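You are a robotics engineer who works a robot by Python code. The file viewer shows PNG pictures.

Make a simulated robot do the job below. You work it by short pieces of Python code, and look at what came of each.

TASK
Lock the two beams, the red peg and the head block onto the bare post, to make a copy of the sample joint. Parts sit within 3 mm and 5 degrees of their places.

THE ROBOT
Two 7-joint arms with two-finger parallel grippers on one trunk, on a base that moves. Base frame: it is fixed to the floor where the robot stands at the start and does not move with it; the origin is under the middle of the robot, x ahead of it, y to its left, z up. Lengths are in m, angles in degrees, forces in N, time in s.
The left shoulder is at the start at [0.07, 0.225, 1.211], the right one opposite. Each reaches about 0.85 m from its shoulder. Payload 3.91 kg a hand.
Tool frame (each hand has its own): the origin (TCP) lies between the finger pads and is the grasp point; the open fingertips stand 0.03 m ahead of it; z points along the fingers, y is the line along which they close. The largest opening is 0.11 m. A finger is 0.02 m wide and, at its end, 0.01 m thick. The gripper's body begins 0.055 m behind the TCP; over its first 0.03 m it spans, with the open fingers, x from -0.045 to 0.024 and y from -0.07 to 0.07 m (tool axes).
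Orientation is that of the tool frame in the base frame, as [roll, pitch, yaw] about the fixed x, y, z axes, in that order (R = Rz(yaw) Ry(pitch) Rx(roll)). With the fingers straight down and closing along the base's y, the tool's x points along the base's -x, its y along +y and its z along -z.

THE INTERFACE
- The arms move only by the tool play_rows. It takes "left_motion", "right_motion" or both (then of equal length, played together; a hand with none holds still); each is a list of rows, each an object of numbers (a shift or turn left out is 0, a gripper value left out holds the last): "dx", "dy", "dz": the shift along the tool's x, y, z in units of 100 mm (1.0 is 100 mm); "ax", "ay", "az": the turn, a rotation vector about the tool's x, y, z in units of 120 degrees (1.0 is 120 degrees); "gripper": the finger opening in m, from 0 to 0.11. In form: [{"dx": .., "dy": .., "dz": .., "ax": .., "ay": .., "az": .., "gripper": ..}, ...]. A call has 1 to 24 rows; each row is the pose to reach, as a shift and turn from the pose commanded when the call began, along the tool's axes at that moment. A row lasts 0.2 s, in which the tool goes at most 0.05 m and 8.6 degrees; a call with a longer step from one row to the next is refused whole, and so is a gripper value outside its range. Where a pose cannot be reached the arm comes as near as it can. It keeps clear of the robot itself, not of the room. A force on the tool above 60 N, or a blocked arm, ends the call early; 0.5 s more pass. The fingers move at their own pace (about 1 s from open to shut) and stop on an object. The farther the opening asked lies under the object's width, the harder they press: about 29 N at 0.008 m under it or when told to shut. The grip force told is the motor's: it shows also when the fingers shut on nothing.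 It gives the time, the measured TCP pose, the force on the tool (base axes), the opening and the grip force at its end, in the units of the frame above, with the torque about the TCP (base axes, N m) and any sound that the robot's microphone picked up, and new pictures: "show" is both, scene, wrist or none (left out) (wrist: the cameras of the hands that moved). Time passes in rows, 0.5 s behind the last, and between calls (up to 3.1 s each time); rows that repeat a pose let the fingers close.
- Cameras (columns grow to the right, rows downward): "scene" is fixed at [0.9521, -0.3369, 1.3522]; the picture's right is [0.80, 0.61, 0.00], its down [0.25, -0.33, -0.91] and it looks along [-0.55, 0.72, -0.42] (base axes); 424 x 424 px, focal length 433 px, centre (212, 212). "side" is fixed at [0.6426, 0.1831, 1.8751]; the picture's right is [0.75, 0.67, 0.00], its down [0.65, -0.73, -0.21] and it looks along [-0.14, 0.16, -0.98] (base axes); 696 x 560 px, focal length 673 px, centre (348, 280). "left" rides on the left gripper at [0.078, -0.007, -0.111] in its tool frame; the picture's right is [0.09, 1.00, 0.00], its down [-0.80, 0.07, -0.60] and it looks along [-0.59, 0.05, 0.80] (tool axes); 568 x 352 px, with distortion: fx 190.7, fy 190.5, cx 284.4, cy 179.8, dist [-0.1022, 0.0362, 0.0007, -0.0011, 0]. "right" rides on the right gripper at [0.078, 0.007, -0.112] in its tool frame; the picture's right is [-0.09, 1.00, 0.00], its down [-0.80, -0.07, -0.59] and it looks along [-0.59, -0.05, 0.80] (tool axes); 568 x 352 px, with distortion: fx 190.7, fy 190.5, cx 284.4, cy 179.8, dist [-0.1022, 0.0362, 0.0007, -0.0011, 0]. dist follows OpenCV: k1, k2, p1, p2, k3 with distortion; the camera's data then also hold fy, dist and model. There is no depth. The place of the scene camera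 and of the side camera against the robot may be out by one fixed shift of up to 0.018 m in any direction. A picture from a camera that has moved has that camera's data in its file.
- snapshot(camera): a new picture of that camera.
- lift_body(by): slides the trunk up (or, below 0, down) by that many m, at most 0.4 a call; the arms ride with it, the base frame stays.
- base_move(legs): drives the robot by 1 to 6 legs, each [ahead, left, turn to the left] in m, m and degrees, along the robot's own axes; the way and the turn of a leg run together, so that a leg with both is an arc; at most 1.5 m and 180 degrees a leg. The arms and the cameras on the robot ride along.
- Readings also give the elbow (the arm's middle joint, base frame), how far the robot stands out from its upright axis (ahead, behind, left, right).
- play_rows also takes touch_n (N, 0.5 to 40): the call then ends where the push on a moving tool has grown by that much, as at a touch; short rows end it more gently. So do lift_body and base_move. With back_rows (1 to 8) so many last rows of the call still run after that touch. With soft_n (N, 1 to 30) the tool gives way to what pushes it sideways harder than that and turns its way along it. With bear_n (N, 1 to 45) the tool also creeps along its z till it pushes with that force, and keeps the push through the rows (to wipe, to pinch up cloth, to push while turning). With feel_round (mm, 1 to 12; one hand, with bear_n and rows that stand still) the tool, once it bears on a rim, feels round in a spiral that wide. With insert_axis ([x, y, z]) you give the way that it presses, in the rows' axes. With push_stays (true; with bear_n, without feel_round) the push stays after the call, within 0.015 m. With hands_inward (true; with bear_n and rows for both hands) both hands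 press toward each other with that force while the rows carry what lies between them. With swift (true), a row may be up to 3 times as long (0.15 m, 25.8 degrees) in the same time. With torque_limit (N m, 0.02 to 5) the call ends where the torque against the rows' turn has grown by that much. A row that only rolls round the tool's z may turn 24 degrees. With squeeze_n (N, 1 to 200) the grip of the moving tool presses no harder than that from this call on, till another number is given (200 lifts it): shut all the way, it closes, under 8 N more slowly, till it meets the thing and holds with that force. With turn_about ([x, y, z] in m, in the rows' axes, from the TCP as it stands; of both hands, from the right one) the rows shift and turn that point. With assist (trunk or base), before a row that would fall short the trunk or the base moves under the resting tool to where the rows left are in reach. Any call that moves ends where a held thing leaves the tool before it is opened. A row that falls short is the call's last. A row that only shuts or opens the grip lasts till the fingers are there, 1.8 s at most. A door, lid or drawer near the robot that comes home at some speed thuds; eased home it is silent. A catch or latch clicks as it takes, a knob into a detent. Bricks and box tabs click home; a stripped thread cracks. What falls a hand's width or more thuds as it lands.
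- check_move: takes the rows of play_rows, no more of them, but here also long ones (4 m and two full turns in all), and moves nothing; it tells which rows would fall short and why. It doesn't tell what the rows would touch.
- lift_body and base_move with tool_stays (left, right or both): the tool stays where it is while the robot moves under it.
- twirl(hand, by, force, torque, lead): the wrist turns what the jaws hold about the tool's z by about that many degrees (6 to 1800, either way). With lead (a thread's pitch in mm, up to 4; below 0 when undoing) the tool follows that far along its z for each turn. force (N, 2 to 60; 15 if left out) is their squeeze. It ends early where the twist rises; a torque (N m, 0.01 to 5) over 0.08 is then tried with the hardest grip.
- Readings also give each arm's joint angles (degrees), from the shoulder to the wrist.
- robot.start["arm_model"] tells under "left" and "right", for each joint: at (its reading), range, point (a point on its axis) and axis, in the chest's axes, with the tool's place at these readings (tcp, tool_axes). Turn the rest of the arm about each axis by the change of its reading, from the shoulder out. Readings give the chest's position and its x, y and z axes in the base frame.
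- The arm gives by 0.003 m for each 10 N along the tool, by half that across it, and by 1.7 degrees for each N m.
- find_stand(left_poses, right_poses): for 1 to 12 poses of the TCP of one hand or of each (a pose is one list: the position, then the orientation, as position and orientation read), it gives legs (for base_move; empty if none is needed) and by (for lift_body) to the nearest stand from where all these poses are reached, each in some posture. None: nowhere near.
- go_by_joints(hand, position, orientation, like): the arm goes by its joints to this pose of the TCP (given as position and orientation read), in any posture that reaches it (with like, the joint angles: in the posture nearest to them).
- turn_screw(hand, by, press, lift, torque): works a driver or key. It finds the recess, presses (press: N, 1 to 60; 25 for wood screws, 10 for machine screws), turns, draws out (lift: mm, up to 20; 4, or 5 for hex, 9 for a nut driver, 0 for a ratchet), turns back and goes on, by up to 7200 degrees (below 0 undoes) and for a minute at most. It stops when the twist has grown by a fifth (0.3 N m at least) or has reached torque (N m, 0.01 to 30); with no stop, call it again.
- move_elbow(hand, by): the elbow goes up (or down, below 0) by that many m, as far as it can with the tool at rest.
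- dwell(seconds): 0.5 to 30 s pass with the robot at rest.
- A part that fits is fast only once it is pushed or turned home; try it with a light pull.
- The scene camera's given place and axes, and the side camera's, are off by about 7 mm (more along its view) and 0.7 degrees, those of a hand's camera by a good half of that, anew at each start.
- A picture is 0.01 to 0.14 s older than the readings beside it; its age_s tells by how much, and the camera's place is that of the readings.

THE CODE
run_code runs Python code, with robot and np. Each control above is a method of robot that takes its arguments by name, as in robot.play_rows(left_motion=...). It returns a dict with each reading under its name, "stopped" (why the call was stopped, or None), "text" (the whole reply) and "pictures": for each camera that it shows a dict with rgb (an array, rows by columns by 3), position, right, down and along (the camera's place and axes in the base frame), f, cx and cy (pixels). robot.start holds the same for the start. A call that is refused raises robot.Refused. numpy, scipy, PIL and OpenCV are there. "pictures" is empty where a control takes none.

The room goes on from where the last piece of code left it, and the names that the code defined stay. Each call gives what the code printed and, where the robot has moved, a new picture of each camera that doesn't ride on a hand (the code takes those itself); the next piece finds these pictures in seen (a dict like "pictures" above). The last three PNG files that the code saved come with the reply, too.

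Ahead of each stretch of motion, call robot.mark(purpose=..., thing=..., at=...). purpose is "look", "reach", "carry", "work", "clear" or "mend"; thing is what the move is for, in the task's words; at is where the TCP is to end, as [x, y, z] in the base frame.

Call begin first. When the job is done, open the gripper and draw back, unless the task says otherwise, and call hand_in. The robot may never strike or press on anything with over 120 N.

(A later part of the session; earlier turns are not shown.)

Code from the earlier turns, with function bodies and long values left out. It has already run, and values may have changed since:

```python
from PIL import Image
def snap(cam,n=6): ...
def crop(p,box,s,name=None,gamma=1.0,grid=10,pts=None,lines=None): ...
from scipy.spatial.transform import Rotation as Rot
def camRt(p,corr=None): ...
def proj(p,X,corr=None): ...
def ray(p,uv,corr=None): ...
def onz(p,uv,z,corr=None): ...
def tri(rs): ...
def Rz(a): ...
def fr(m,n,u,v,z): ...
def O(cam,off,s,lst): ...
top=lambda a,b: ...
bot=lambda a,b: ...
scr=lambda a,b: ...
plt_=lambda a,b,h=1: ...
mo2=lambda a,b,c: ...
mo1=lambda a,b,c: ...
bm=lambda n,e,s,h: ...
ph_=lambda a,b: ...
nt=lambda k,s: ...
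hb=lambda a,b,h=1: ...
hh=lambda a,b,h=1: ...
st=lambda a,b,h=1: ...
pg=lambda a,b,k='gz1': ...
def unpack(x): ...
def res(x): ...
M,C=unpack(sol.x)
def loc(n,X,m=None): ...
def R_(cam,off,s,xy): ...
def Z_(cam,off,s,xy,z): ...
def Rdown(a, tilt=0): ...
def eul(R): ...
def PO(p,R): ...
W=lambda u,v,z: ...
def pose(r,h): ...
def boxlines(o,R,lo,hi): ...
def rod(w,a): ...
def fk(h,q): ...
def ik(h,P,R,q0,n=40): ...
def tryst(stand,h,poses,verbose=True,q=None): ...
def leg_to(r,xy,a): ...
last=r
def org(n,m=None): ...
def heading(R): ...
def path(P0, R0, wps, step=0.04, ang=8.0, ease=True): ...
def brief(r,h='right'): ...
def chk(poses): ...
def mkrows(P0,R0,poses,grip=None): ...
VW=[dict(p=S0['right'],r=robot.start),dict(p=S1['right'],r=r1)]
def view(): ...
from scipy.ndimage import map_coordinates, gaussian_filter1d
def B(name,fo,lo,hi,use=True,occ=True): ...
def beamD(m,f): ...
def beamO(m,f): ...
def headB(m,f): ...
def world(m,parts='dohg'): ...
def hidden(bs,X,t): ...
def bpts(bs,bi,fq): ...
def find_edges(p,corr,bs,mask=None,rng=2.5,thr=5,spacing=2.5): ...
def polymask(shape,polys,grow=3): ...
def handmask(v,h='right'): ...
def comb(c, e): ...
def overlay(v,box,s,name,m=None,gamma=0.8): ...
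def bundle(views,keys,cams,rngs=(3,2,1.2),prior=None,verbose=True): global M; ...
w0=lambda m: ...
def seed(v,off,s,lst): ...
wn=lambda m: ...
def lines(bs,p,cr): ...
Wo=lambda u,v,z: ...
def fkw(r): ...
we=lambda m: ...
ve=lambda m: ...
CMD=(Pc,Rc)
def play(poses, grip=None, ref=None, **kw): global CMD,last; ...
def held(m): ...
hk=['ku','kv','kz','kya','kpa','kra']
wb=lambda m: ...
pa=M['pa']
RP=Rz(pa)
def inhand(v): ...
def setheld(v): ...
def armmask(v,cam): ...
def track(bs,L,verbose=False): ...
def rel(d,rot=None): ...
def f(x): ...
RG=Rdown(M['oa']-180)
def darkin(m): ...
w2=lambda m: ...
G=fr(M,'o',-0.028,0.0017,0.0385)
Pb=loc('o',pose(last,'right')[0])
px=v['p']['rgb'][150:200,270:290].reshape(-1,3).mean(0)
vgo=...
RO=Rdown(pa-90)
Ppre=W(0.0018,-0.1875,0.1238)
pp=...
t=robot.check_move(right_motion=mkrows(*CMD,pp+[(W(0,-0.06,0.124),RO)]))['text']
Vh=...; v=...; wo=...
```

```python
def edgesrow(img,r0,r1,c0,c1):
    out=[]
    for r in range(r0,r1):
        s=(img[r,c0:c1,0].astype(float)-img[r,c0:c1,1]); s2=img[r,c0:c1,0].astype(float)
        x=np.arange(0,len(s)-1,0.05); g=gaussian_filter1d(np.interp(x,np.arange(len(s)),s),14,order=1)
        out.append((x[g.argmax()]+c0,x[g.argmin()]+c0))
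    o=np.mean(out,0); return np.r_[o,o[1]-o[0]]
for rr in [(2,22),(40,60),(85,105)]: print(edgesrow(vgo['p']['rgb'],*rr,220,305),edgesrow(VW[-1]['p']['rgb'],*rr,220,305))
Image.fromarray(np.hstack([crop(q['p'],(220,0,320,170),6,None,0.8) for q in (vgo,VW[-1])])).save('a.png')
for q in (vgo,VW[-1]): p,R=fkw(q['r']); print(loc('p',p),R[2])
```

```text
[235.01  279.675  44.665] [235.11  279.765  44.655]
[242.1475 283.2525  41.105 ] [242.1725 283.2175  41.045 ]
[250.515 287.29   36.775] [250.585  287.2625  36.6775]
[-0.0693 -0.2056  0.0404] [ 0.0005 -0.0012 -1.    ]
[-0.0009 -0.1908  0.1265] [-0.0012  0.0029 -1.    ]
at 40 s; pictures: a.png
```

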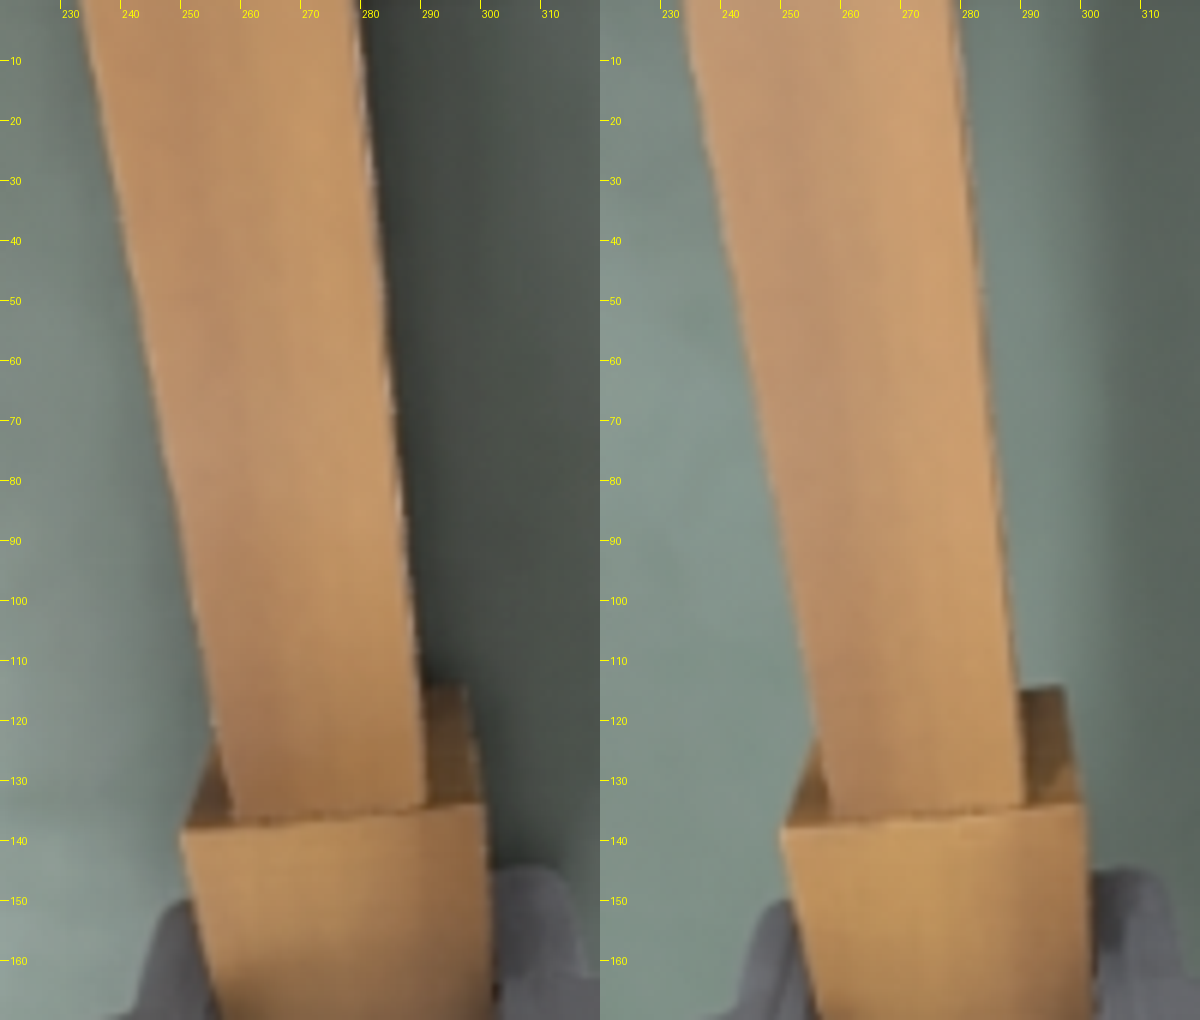

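```python
Rc_,t_=camRt(vgo['p'],C['right']); o,R=org('o'); IH=(Rc_.T@(o-t_)+[0.0008,0,0],Rc_.T@R)
robot.mark(purpose='work',thing='orange beam',at=W(0,-0.064,0.124).tolist())
vs=[0.004,0.009,0.013,0.016,0.02,0.026,0.036,0.048,0.06,0.075,0.09,0.105,0.115,0.121,0.125,0.128]
C0=CMD
play([rel((-0.0007,x,-0.0011),(0,-0.2,0)) for x in vs],touch_n=12)
v,Vh=track(wo,0.111)
overlay(Vh[0],(290,205,450,335),7,'a.png'); overlay(Vh[1],(170,175,320,305),7,'b.png',gamma=0.6); overlay(v,(130,0,430,230),4,'c.png')
```

```text
t 45.5 stop None | P [0.5524 0.2952 0.9295] uvz [-0.002  -0.0646  0.1245] ori [179.9, 0.2, 112.1] hd -67.90 
 F(uvz) [ 0.6669 -7.3943  0.4   ] T(uvz) [-0.0967 -0.0255  0.08  ] w 0.0319 28.7 
 q [96.4, 21.7, -120.9, 94.6, -61.2, 3.4, -112.3] elbow [-0.1317 -0.2836  0.5264] chest [0.0854, 0.2459, 1.3104] {}
 meas-cmd uvz mm [-3.0657 -5.1211  1.7867] deg [-0.2     0.1    -0.0022]
kin: shoulder [-0.0015 -0.0367  0.1054] tip [-0.001   0.0743  0.1054]
fit: shoulder [-0.0001 -0.0353  0.1064] tip [0.0002 0.0757 0.107 ] ypr [89.85 -0.28 -0.86]
at 46 s; pictures: scene, side, a.png, b.png, c.png
```

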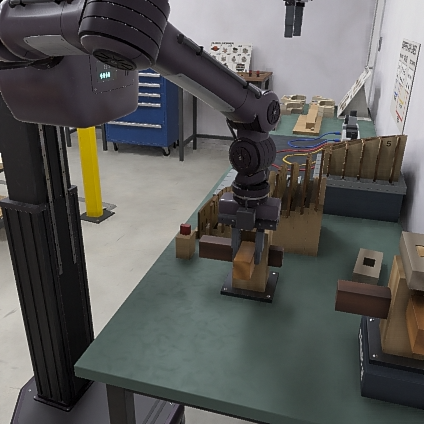

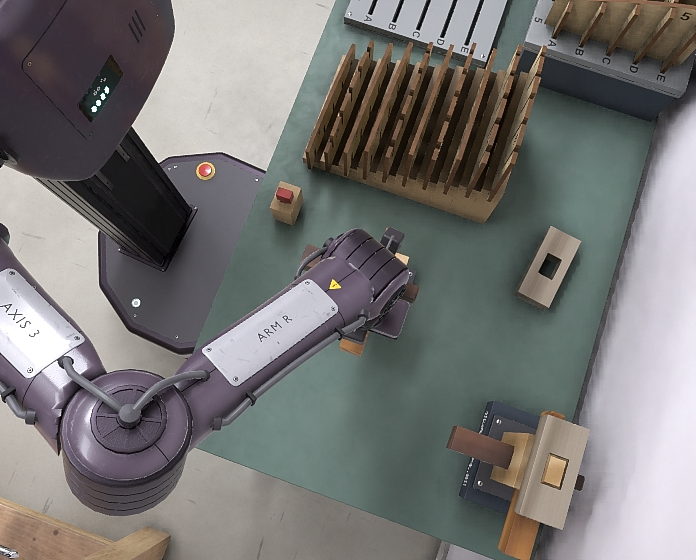

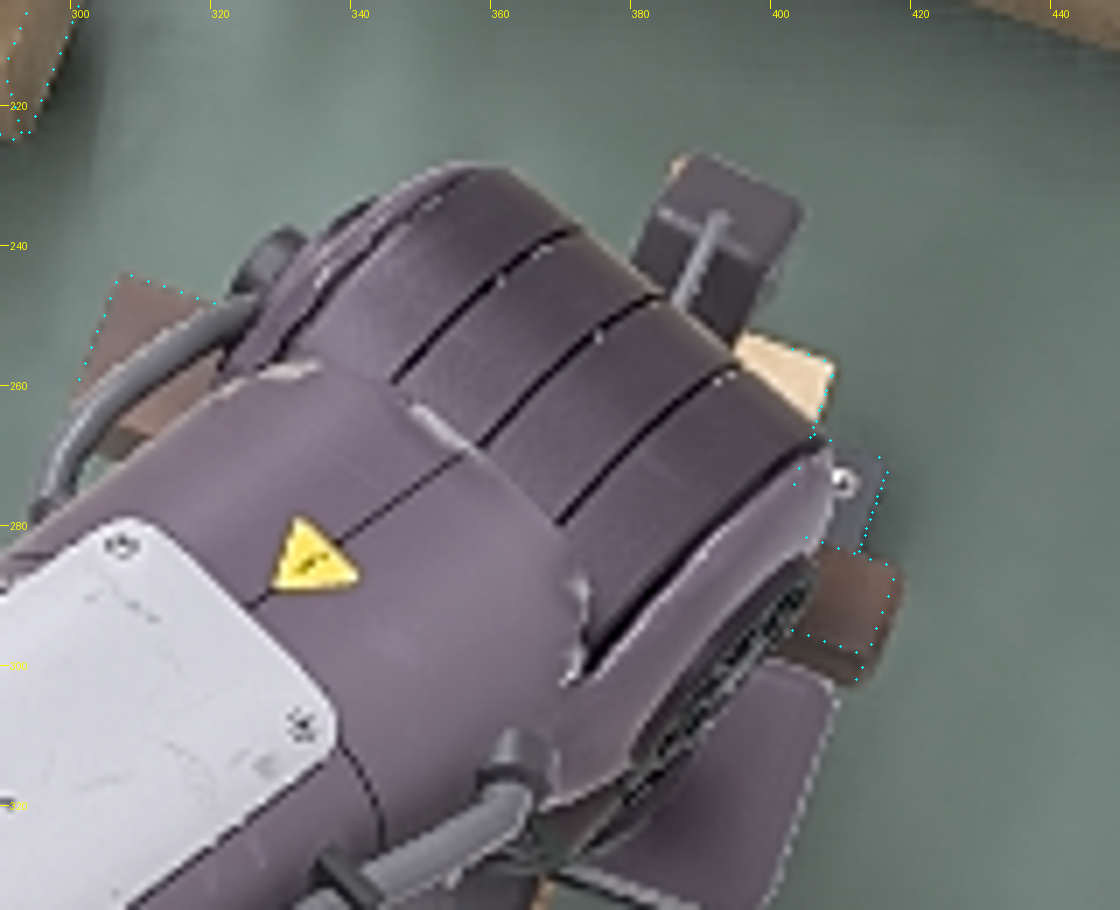

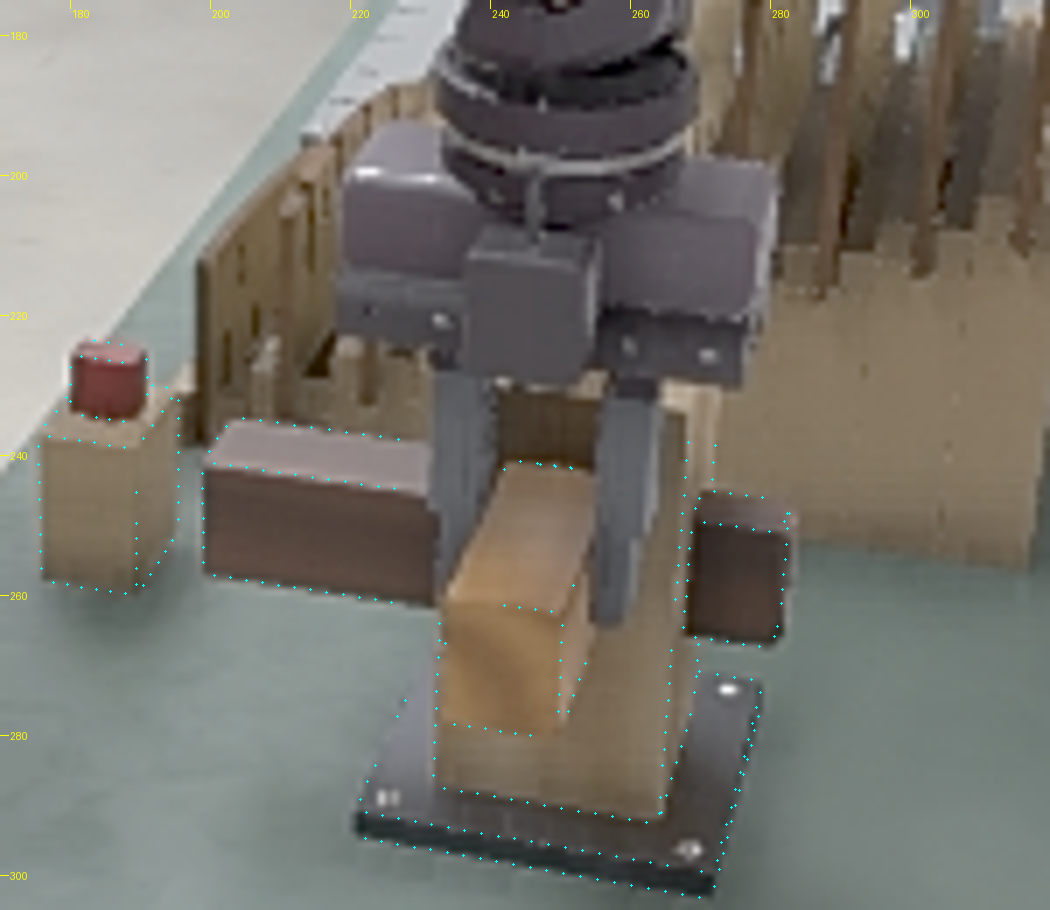

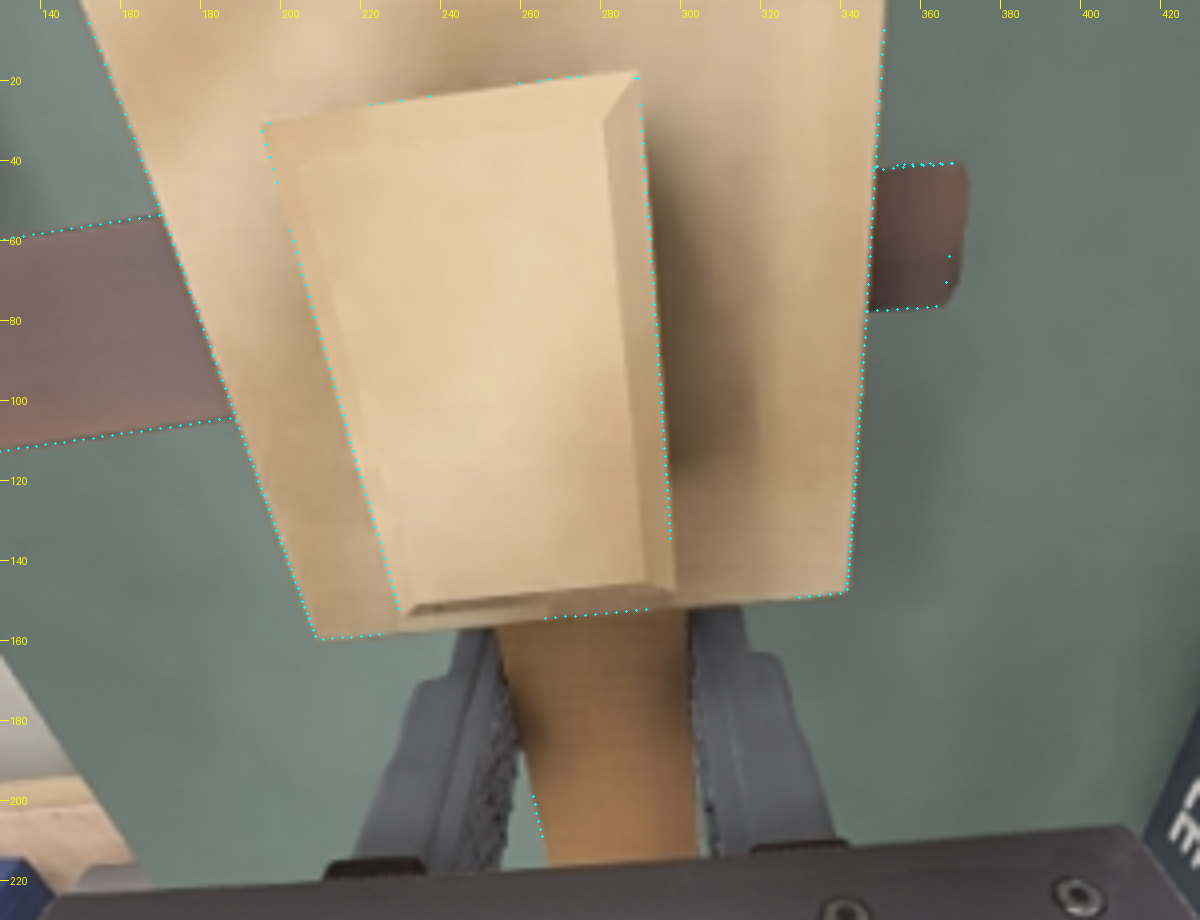

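```python
robot.mark(purpose='clear',thing='orange beam',at=W(-0.02,-0.07,0.175).tolist())
play([CMD],0.052)
G=fr(M,'s',0,0.0055,0.088); RG=Rdown(M['sa']-90); off=RP@np.array([0.0018,0.0018,0])
pp=path(*CMD,[(W(0.0,-0.066,0.155),RO),(W(-0.03,-0.072,0.18),RO),(W(-0.125,-0.04,0.177),RO),(W(-0.175,0.06,0.152),RG),(G+off+[0,0,0.038],RG)],step=0.035)
print(np.array([loc('p',P) for P,R in pp]))
t=robot.check_move(right_motion=mkrows(*CMD,pp+[(G,RG),(G+[0,0,0.09],RG),(W(0,0.05,0.22),RO),(W(0,0.05,0.15),RO)]))['text']; print(t)
if 'short' not in t:
    robot.mark(purpose='reach',thing='red peg',at=G.tolist())
    play(pp,0.052); v=view(); print('in stand frame',loc('s',pose(last,'right')[0]))
    M.update(iu=0.,iv=-0.035,iz=0.085,ipa=0.)
    def orin(m): return beamO(m,(fr(m,'p',m['iu'],m['iv'],m['iz']),Rz(m['pa']+90)@Rot.from_euler('y',m['ipa'],degrees=True).as_matrix()))
    w3=lambda m:world(m,'hg')+darkin(m)+orin(m)
    v.update(cam='right',bs=w3,mask=handmask(v),sig=(0.001,0.15))
    Vh=[dict(p=v[c],cam=c,bs=w3,mask=armmask(v,c)) for c in ('side','scene')]
    try:
        bundle([v]+Vh,['ju','jv','jz','jpa','iu','iv','iz','ipa'],[],rngs=(2,1))
        overlay(Vh[0],(280,205,450,375),6,'a.png'); overlay(v,(130,0,430,230),4,'c.png')
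    except Exception as e: print(e)
    Image.fromarray(np.hstack([crop(VW[2]['p'],(485,135,565,205),9,None,0.6),crop(VW[3]['p'],(60,135,130,205),9,None,0.6)])).save('b.png')
```

```text
t 47.7 stop None | P [0.552  0.2951 0.9299] uvz [-0.0024 -0.0646  0.1249] ori [179.9, -0.2, 112.0] hd -68.00 
 F(uvz) [-0.0202 -0.3156  0.5   ] T(uvz) [ 0.0093 -0.0038 -0.01  ] w 0.0516 0.0 
 q [96.5, 22.3, -121.0, 95.1, -60.8, 3.2, -112.6] elbow [-0.1354 -0.2849  0.5271] chest [0.0819, 0.2481, 1.3102] {}
 meas-cmd uvz mm [-3.4739 -5.0633  2.1867] deg [ 0.2001  0.0998 -0.1018]
[[ 0.0014 -0.0621  0.1393]
 [-0.0089 -0.0703  0.1688]
 [-0.0387 -0.0698  0.18  ]
 [-0.0708 -0.0599  0.1793]
 [-0.1024 -0.0488  0.1782]
 [-0.133  -0.0355  0.1762]
 [-0.153  -0.0094  0.1714]
 [-0.165   0.0212  0.1645]
 [-0.1732  0.0522  0.1551]
 [-0.1781  0.0801  0.1376]
 [-0.1785  0.0921  0.126 ]]
every row is in reach
t 51.0 stop None | P [0.3267 0.3718 0.9314] uvz [-0.1823  0.0913  0.1264] ori [179.9, -0.1, 112.0] hd -68.00 
 F(uvz) [0. 0. 1.] T(uvz) [ 0.0017 -0.0223  0.03  ] w 0.0516 0.0 
 q [90.7, -1.1, -113.3, 111.7, -67.8, -8.2, -73.4] elbow [-0.1056 -0.1626  0.4983] chest [0.0829, 0.2494, 1.31] {}
 meas-cmd uvz mm [-3.7755 -0.85    0.3867] deg [ 0.1    -0.1    -0.1816]
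in stand frame [-0.002   0.0065  0.1264]
ju -0.0350(0.0002) | jv 0.0004(0.0001) | jz 0.0600(0.0002) | jpa -0.7190(0.2012) | iu -0.0006(0.0001) | iv -0.0345(0.0001) | iz 0.0848(0.0002) | ipa -0.2531(0.1379)
right 685 mad 0.22 [-0.0004 -0.0014 -0.    ] [ 0.07  0.03 -0.05]
side 1064 mad 0.10
scene 788 mad 0.20
at 51 s; pictures: scene, side, a.png, c.png, b.png
```

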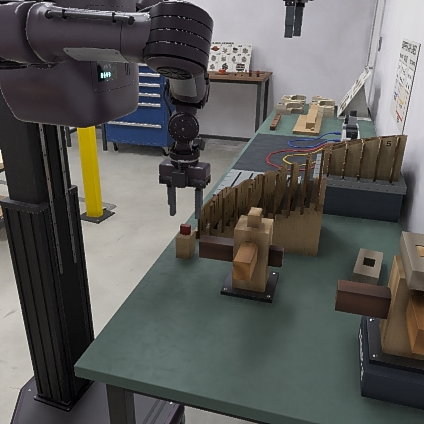

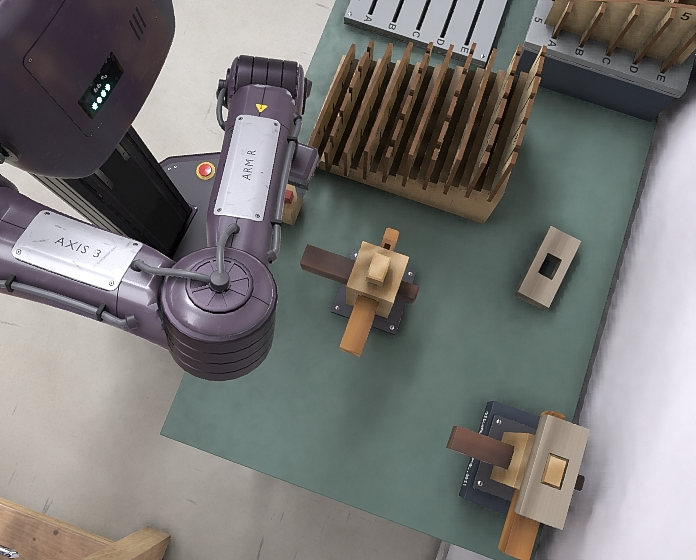

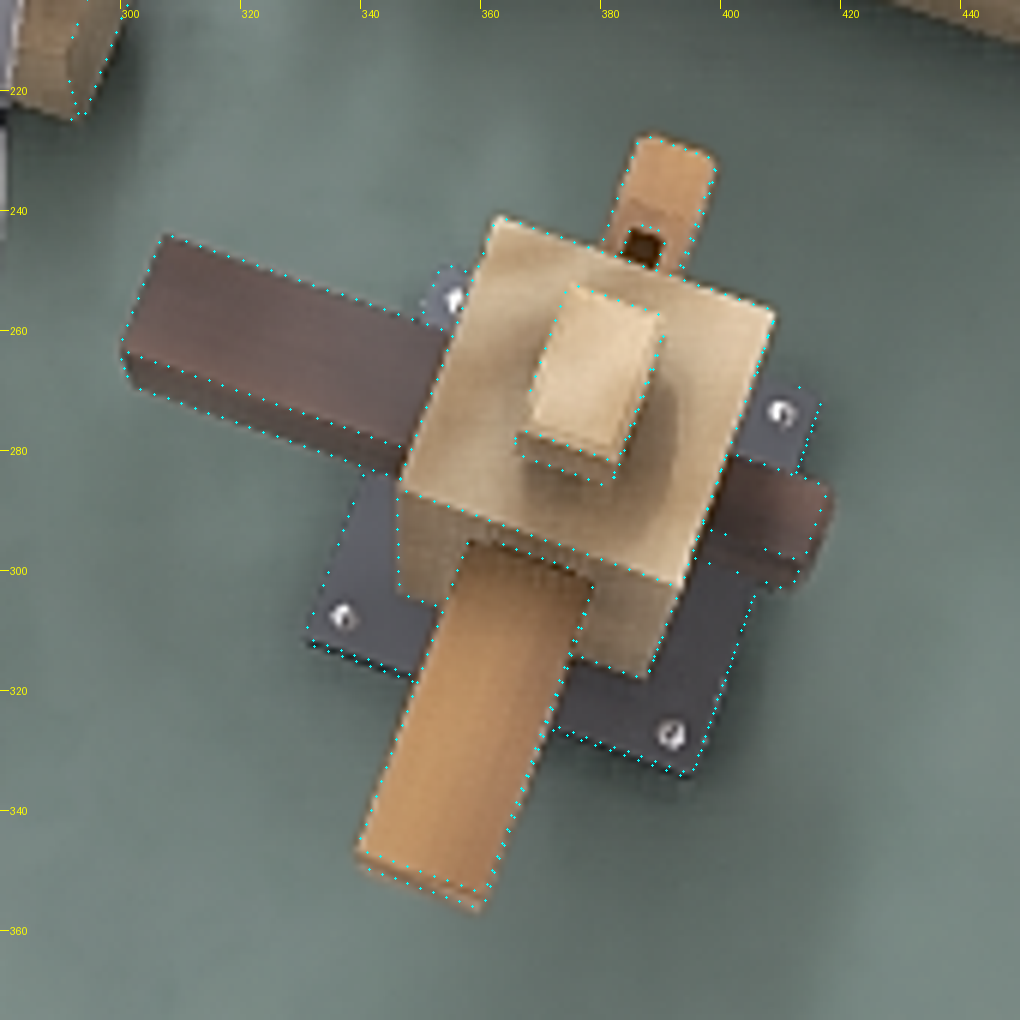

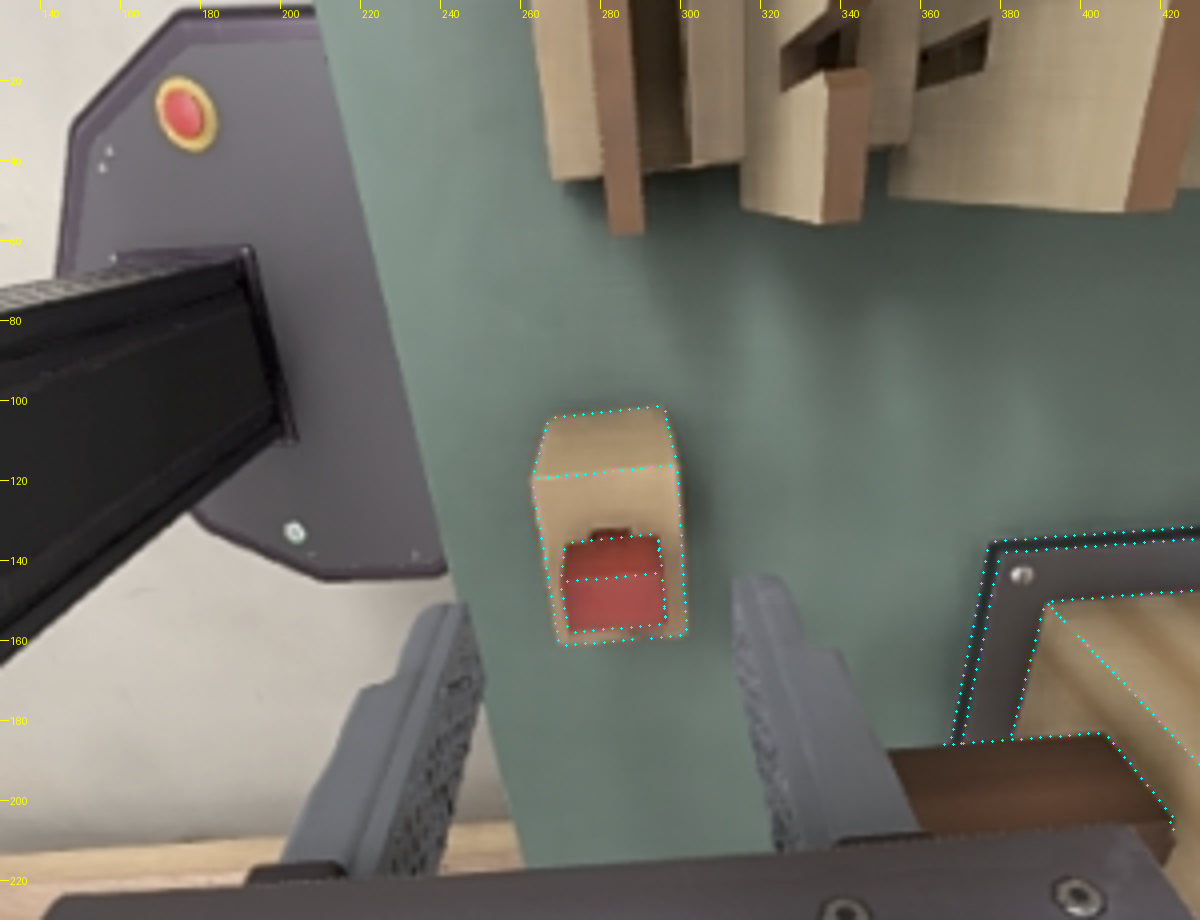

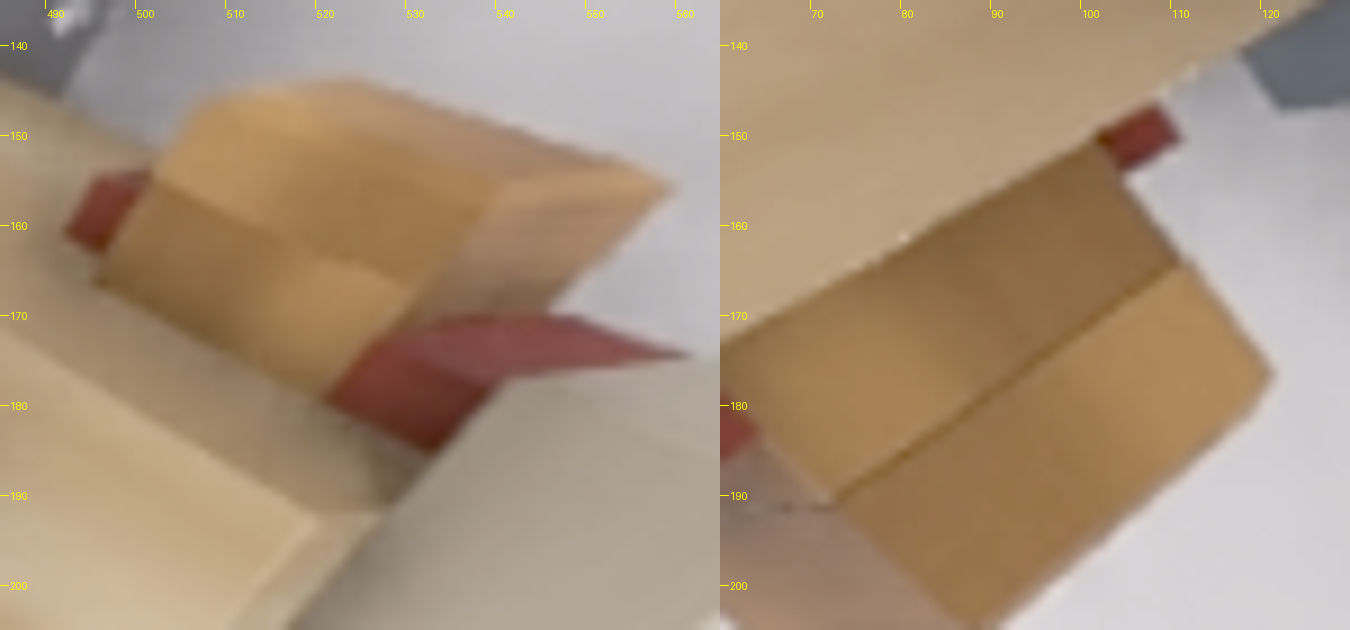

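```python
def onplane(v,uv,ax,val,cam='right',p=None):
    t,d=ray(p or v['p'],uv,C[cam]+(v.get('e',0) if cam=='right' else 0)); t=loc('p',t); d=RP.T@d; return t+d*(val-t[ax])/d[ax]
q0=np.array([M['qu'],M['qv'],M['qz']])
for xy,du in [((63,230),0.004),((95,178),0.004),((325,399),0.0117),((434,454),0.0117),((380,338),0.0117),((95,283),0.01)]: print('v2',onplane(VW[2],(485+xy[0]/9,135+xy[1]/9),0,M['qu']-du)-q0)
for xy,du in [((1182,139),0.004),((1157,101),0.004),((1124,175),0.004),((758,430),0.0117)]: print('v3',onplane(VW[3],(60+(xy[0]-720)/9,135+xy[1]/9),0,M['qu']-du)-q0)
robot.mark(purpose='reach',thing='red peg',at=G.tolist())
off=RP@np.array([0.003,0.0008,-0.0003])
play(path(*CMD,[(G+off,RG)],step=0.015),0.042); v=view(); Pb=loc('s',pose(last,'right')[0]); print('in stand frame',Pb)
v.update(cam='right',bs=w3,mask=handmask(v),sig=(0.001,0.15))
bundle([v],[],[],rngs=(2.5,1.5,1))
# mean place of the hand camera in the tool frame
ct=[];cr=[]
for q in VW:
    Pn,Rn=pose(q['r'],'right'); Rc_,tc=camRt(q['p']); ct.append(Rn.T@(tc-Pn)); cr.append(Rn.T@Rc_)
CT=np.mean(ct,0); CR=Rot.from_matrix(cr).mean().as_matrix(); print(CT)
def tcpfit(v):
    Rc_,tc=camRt(v['p'],v['e']); R=Rc_@CR.T; return tc-R@CT,R
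print('fit tcp in stand frame',loc('s',tcpfit(v)[0]))
overlay(v,(200,80,380,230),6,'c.png'); crop(v['scene'],(150,170,230,270),9,'b.png',0.6)
```

```text
v2 [-0.004   0.0366  0.0712]
v2 [-0.004   0.0483  0.0714]
v2 [-0.0117  0.0363  0.1249]
v2 [-0.0117  0.036   0.1393]
v2 [-0.0117  0.0491  0.1253]
v2 [-0.01    0.0345  0.0857]
v3 [-0.004   0.0491  0.0709]
v3 [-0.004   0.0447  0.0707]
v3 [-0.004   0.0491  0.079 ]
v3 [-0.0117  0.0487  0.1243]
t 52.2 stop None | P [0.3292 0.3713 0.8946] uvz [-0.1801  0.0899  0.0896] ori [179.7, -0.1, 112.5] hd -67.50 
 F(uvz) [-1.355   0.1185  0.4   ] T(uvz) [ 0.0185 -0.0075 -0.01  ] w 0.0417 0.0 
 q [86.9, -2.4, -117.8, 107.2, -64.2, -11.3, -77.3] elbow [-0.1084 -0.1569  0.4796] chest [0.0829, 0.2495, 1.31] {}
 meas-cmd uvz mm [-2.8474 -1.2539  1.8867] deg [ 0.1012 -0.2996  0.3182]
in stand frame [0.0002 0.005  0.0896]

right 613 mad 0.23 [ 0.0005 -0.0005 -0.    ] [ 0.04 -0.09 -0.2 ]
[ 0.0781  0.0075 -0.1116]
fit tcp in stand frame [0.0001 0.0048 0.0897]
at 52 s; pictures: scene, side, c.png, b.png
```

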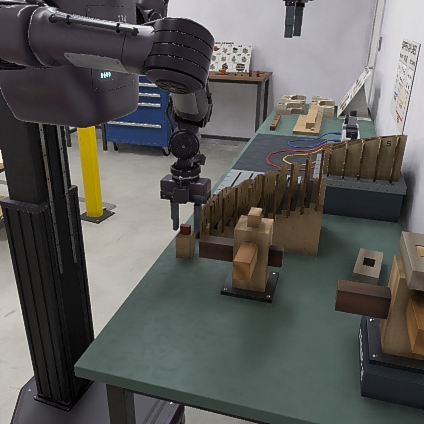

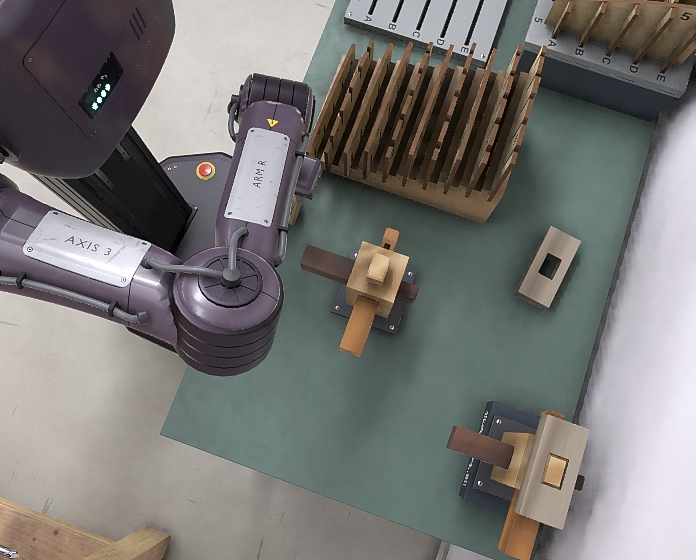

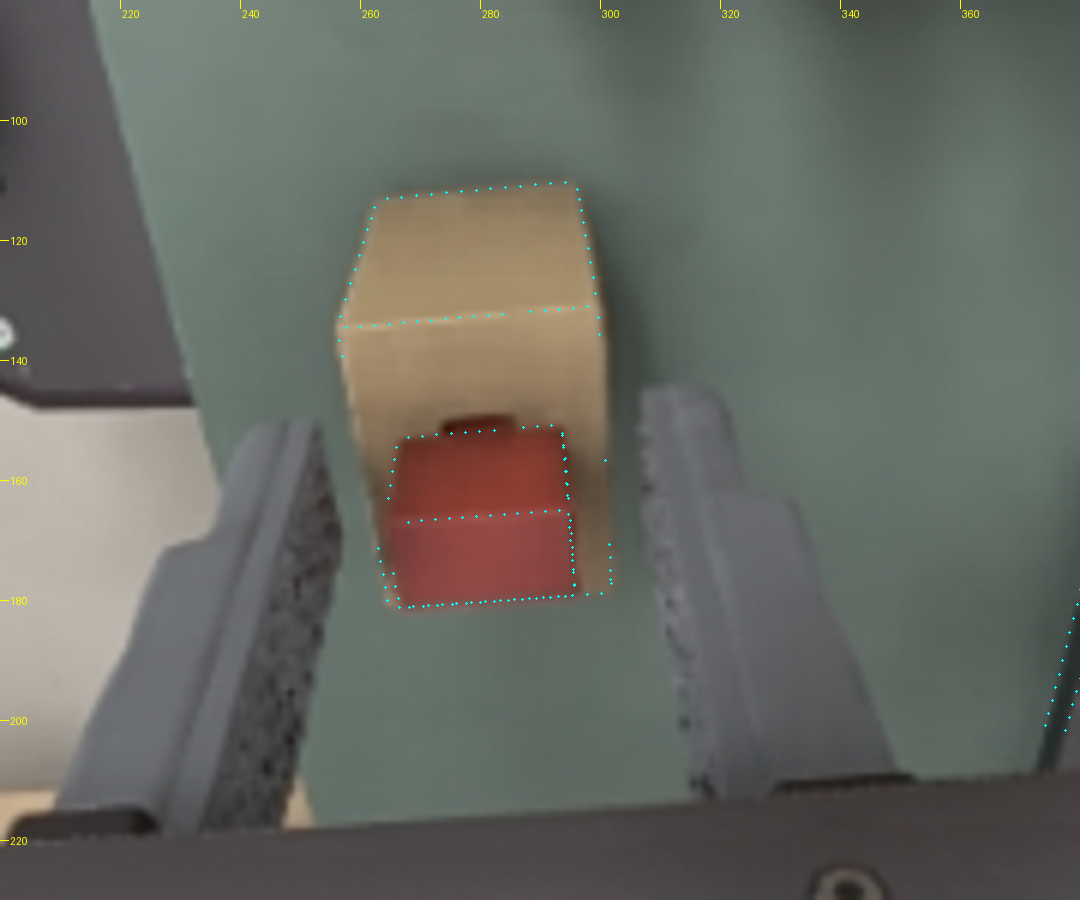

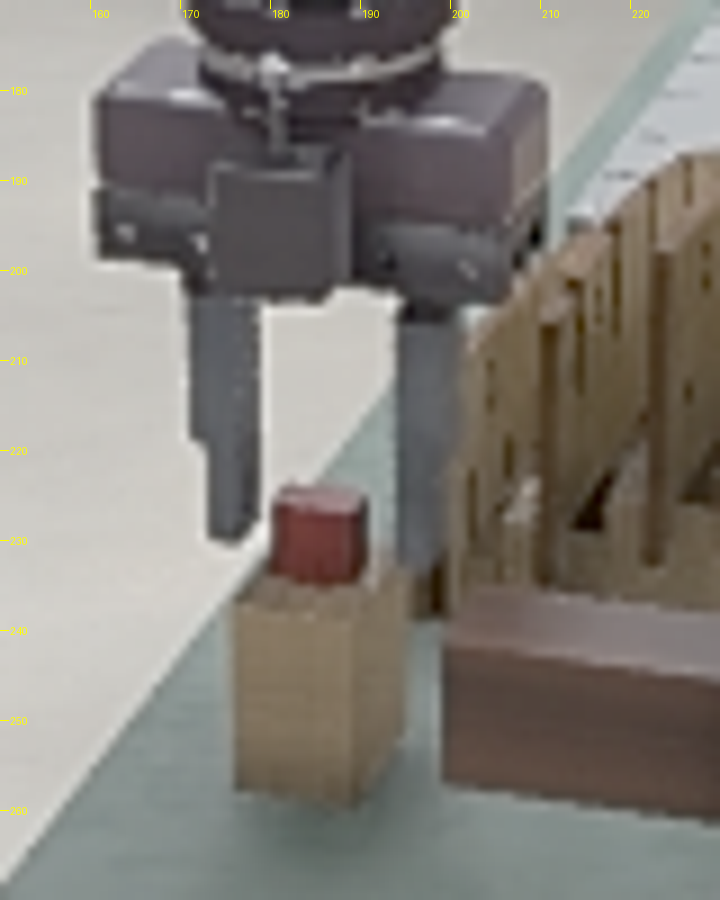

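```python
play([CMD],0.0); vgp=view()
if 0.019<last['right_grip_width']<0.027:
    Ppre=W(0.002,0.0535,0.2225)
    robot.mark(purpose='carry',thing='red peg',at=Ppre.tolist())
    up=[rel((0,0,z)) for z in (0.005,0.014,0.026,0.04,0.054,0.068)]
    pp=up+path(*up[-1],[(W(-0.168,0.089,0.19),RO),(W(-0.11,0.074,0.225),RO),(W(-0.03,0.058,0.228),RO),(Ppre,RO)],step=0.03)
    print(np.array([loc('p',P) for P,R in pp]))
    play(pp); v=view()
crop(VW[-1]['p'],(200,60,380,230),6,'c.png',0.8); crop(VW[-1]['scene'],(160,150,310,290),7,'b.png',0.6); crop(vgp['p'],(200,60,380,230),6,'a.png',0.8)
```

```text
t 53.3 stop None | P [0.3293 0.3708 0.8945] uvz [-0.1802  0.0894  0.0895] ori [-180.0, 0.0, 112.0] hd -68.00 
 F(uvz) [ 0.1449 -0.7064  0.3   ] T(uvz) [ 0.0353  0.0072 -0.03  ] w 0.023 29.0 
 q [86.8, -2.3, -117.7, 107.1, -64.3, -11.2, -77.0] elbow [-0.1103 -0.1583  0.4762] chest [0.0828, 0.2493, 1.31] {}
 meas-cmd uvz mm [-2.9429 -1.7548  1.7867] deg [-0.      0.     -0.1815]
[[-0.1773  0.0911  0.0927]
 [-0.1773  0.0911  0.1017]
 [-0.1773  0.0911  0.1137]
 [-0.1773  0.0911  0.1277]
 [-0.1773  0.0911  0.1417]
 [-0.1773  0.0911  0.1557]
 [-0.1754  0.0907  0.1694]
 [-0.1649  0.0882  0.1947]
 [-0.1444  0.0828  0.2123]
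 [-0.1198  0.0764  0.2233]
 [-0.093   0.0701  0.2262]
 [-0.0659  0.0645  0.2274]
 [-0.0386  0.0595  0.228 ]
 [-0.0114  0.0552  0.2256]
 [ 0.002   0.0535  0.2225]]
t 57.4 stop None | P [0.5131 0.4052 1.0277] uvz [0.003  0.0521 0.2227] ori [-180.0, 0.1, 112.0] hd -68.00 
 F(uvz) [0.4139 1.0192 0.6   ] T(uvz) [0.0038 0.0093 0.03  ] w 0.023 28.8 
 q [108.5, 4.6, -115.7, 90.5, -65.6, 17.9, -99.0] elbow [-0.1226 -0.1929  0.5945] chest [0.0831, 0.2478, 1.3094] {}
 meas-cmd uvz mm [ 1.0105 -1.4176  0.1867] deg [-0.1     0.0001 -0.102 ]
at 57 s; pictures: scene, side, c.png, b.png, a.png
```

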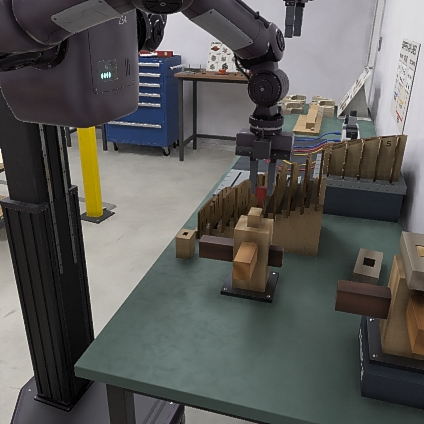

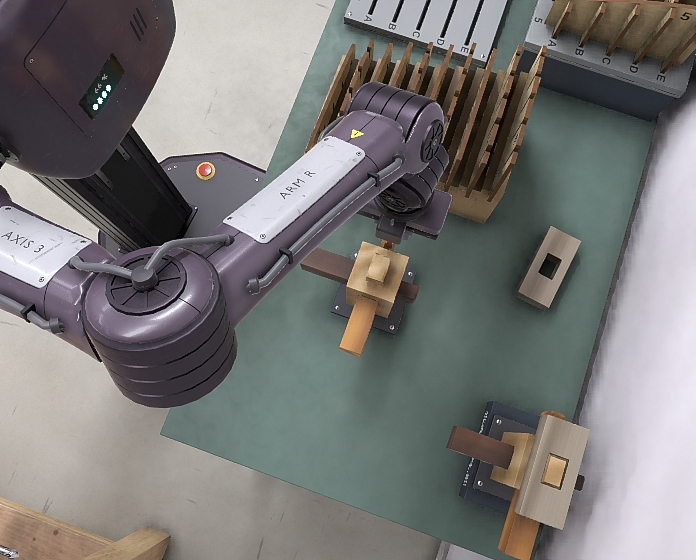

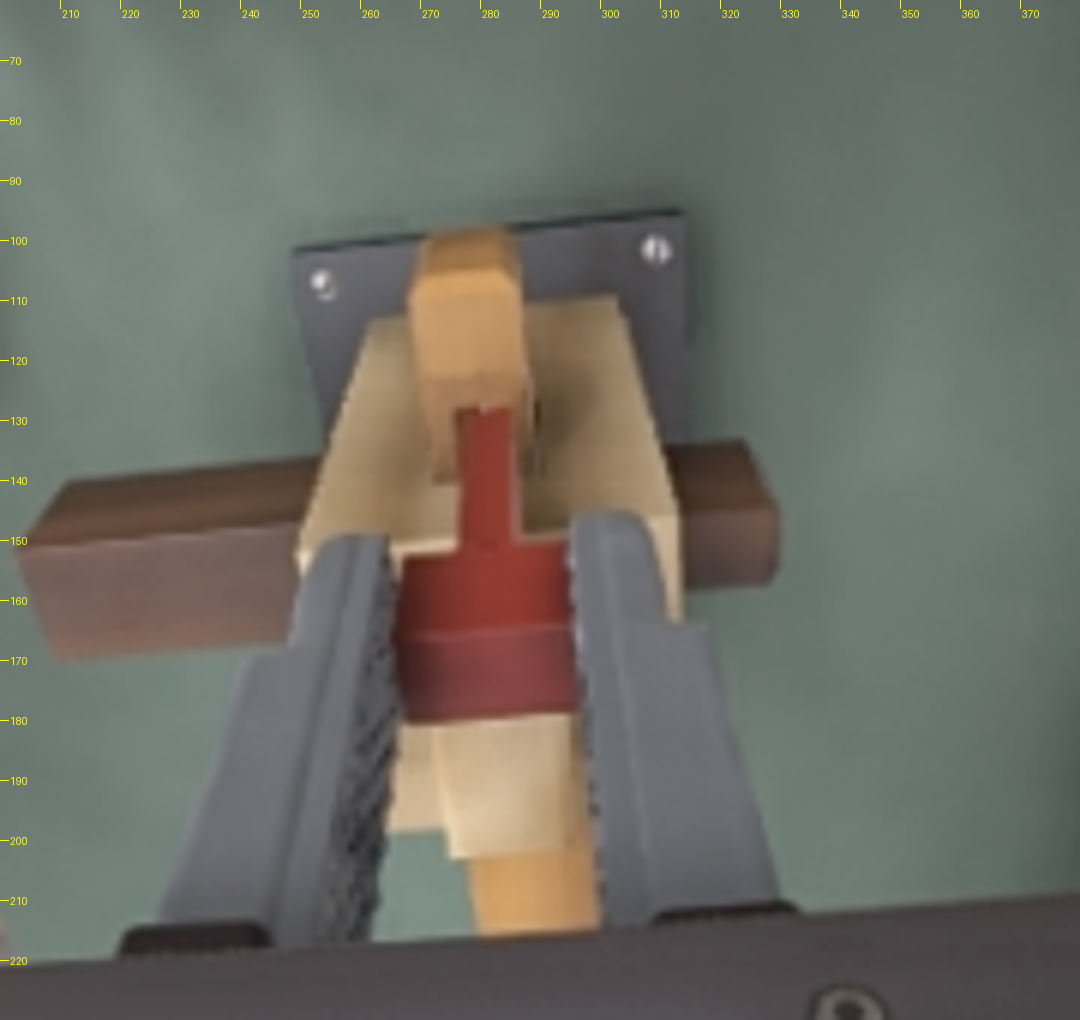

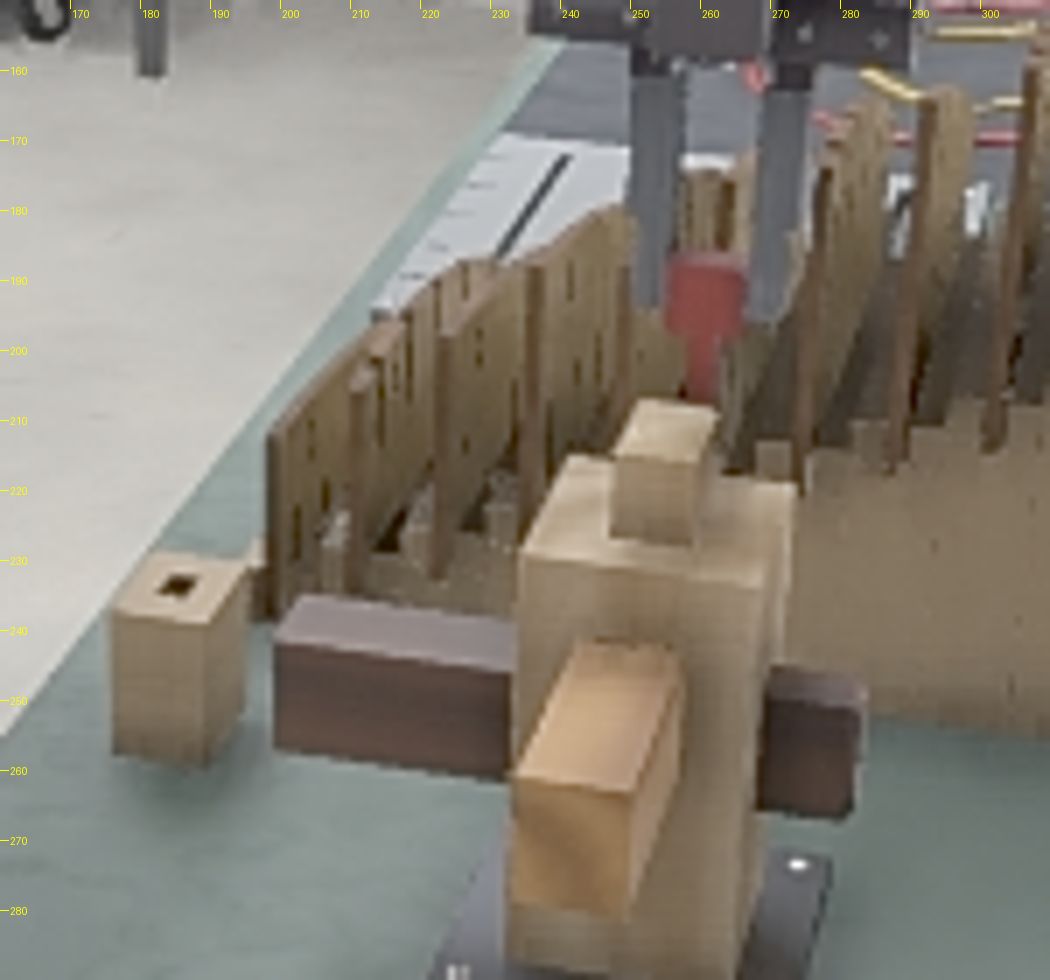

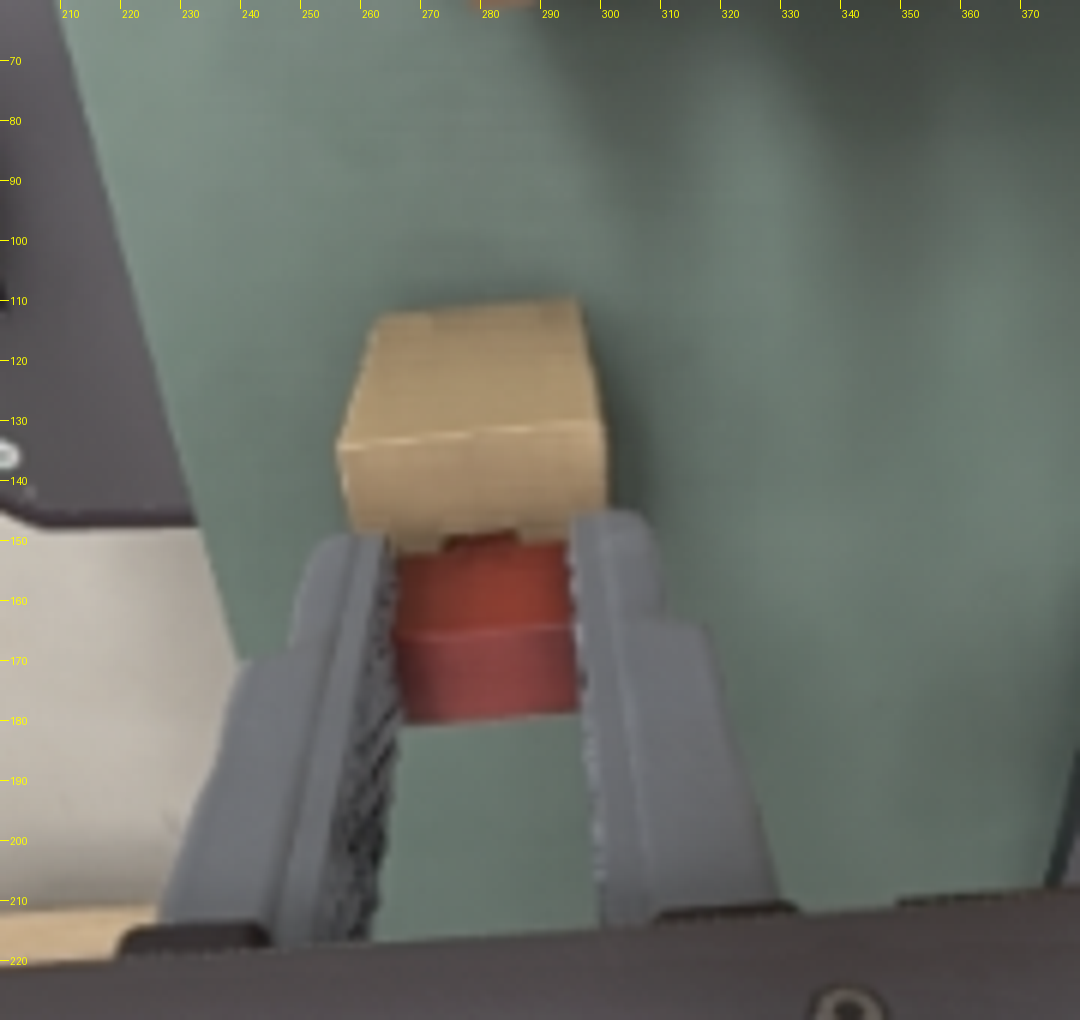

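```python
M.update(gs=0.004,gL=0.052)
def pegB(m,f): return [B('phead',f,(-m['gl'],-m['gw'],0),(m['gl'],m['gw'],m['gz1']-m['gz0'])),B('pshank',f,(-m['gs'],-m['gw'],-m['gL']),(m['gs'],m['gw'],0))]
wp=lambda m:world(m,'h')+darkin(m)+orin(m)+pegB(m,held(m))
Rc_,t_=camRt(vgp['p'],C['right']); o,R=org('s'); IH=(Rc_.T@(o+[0,0,M['gz0']]-t_),Rc_.T@R)
v=VW[-1]; setheld(v); print([round(M[k],4) for k in hk])
v.update(cam='right',bs=wp,mask=polymask((352,568),[[(143,222),(413,205),(445,250),(568,352),(0,352),(112,262)],[(251,148),(264,148),(264,220),(225,220)],[(297,144),(309,144),(332,212),(300,214)]],1),sig=(0.001,0.15))
Vh=[dict(p=v[c],cam=c,bs=wp,mask=armmask(v,c)) for c in ('side','scene')]
Vh[1]['mask'][186:210,254:268]=False
bundle([v]+Vh,hk+['gs','iu','iv','iz','ipa'],[],rngs=(2,1.2,1),prior=dict(kya=0.3,kpa=0.5,kra=0.5))
o,R=held(M); print('head',loc('p',o),'tip',loc('p',o+R@[0,0,-0.054]),'hole',M['iu'],M['iv']+M['hu'])
overlay(v,(240,90,320,190),11,'c.png'); crop(v['p'],(265,115,297,155),24,'a.png',0.8,grid=5)
```

```text
[np.float64(0.0024), np.float64(0.047), np.float64(0.1923), np.float64(-0.0888), np.float64(0.0561), np.float64(-0.0867)]
ku 0.0026(0.0001) | kv 0.0478(0.0003) | kz 0.1917(0.0004) | kya 0.0294(0.2810) | kpa 0.0430(0.2393) | kra -0.0808(0.3458) | gs 0.0039(0.0002) | iu -0.0006(0.0001) | iv -0.0357(0.0003) | iz 0.0854(0.0004) | ipa -0.1984(0.3052)
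right 801 mad 0.19 [-0.0012 -0.0008 -0.0003] [-0.    0.02 -0.04]
side 978 mad 0.10
scene 831 mad 0.20
head [0.0026 0.0478 0.1917] tip [0.0025 0.0478 0.1377] hole -0.0005839441380581892 0.04191594171911883
at 57 s; pictures: c.png, a.png
```

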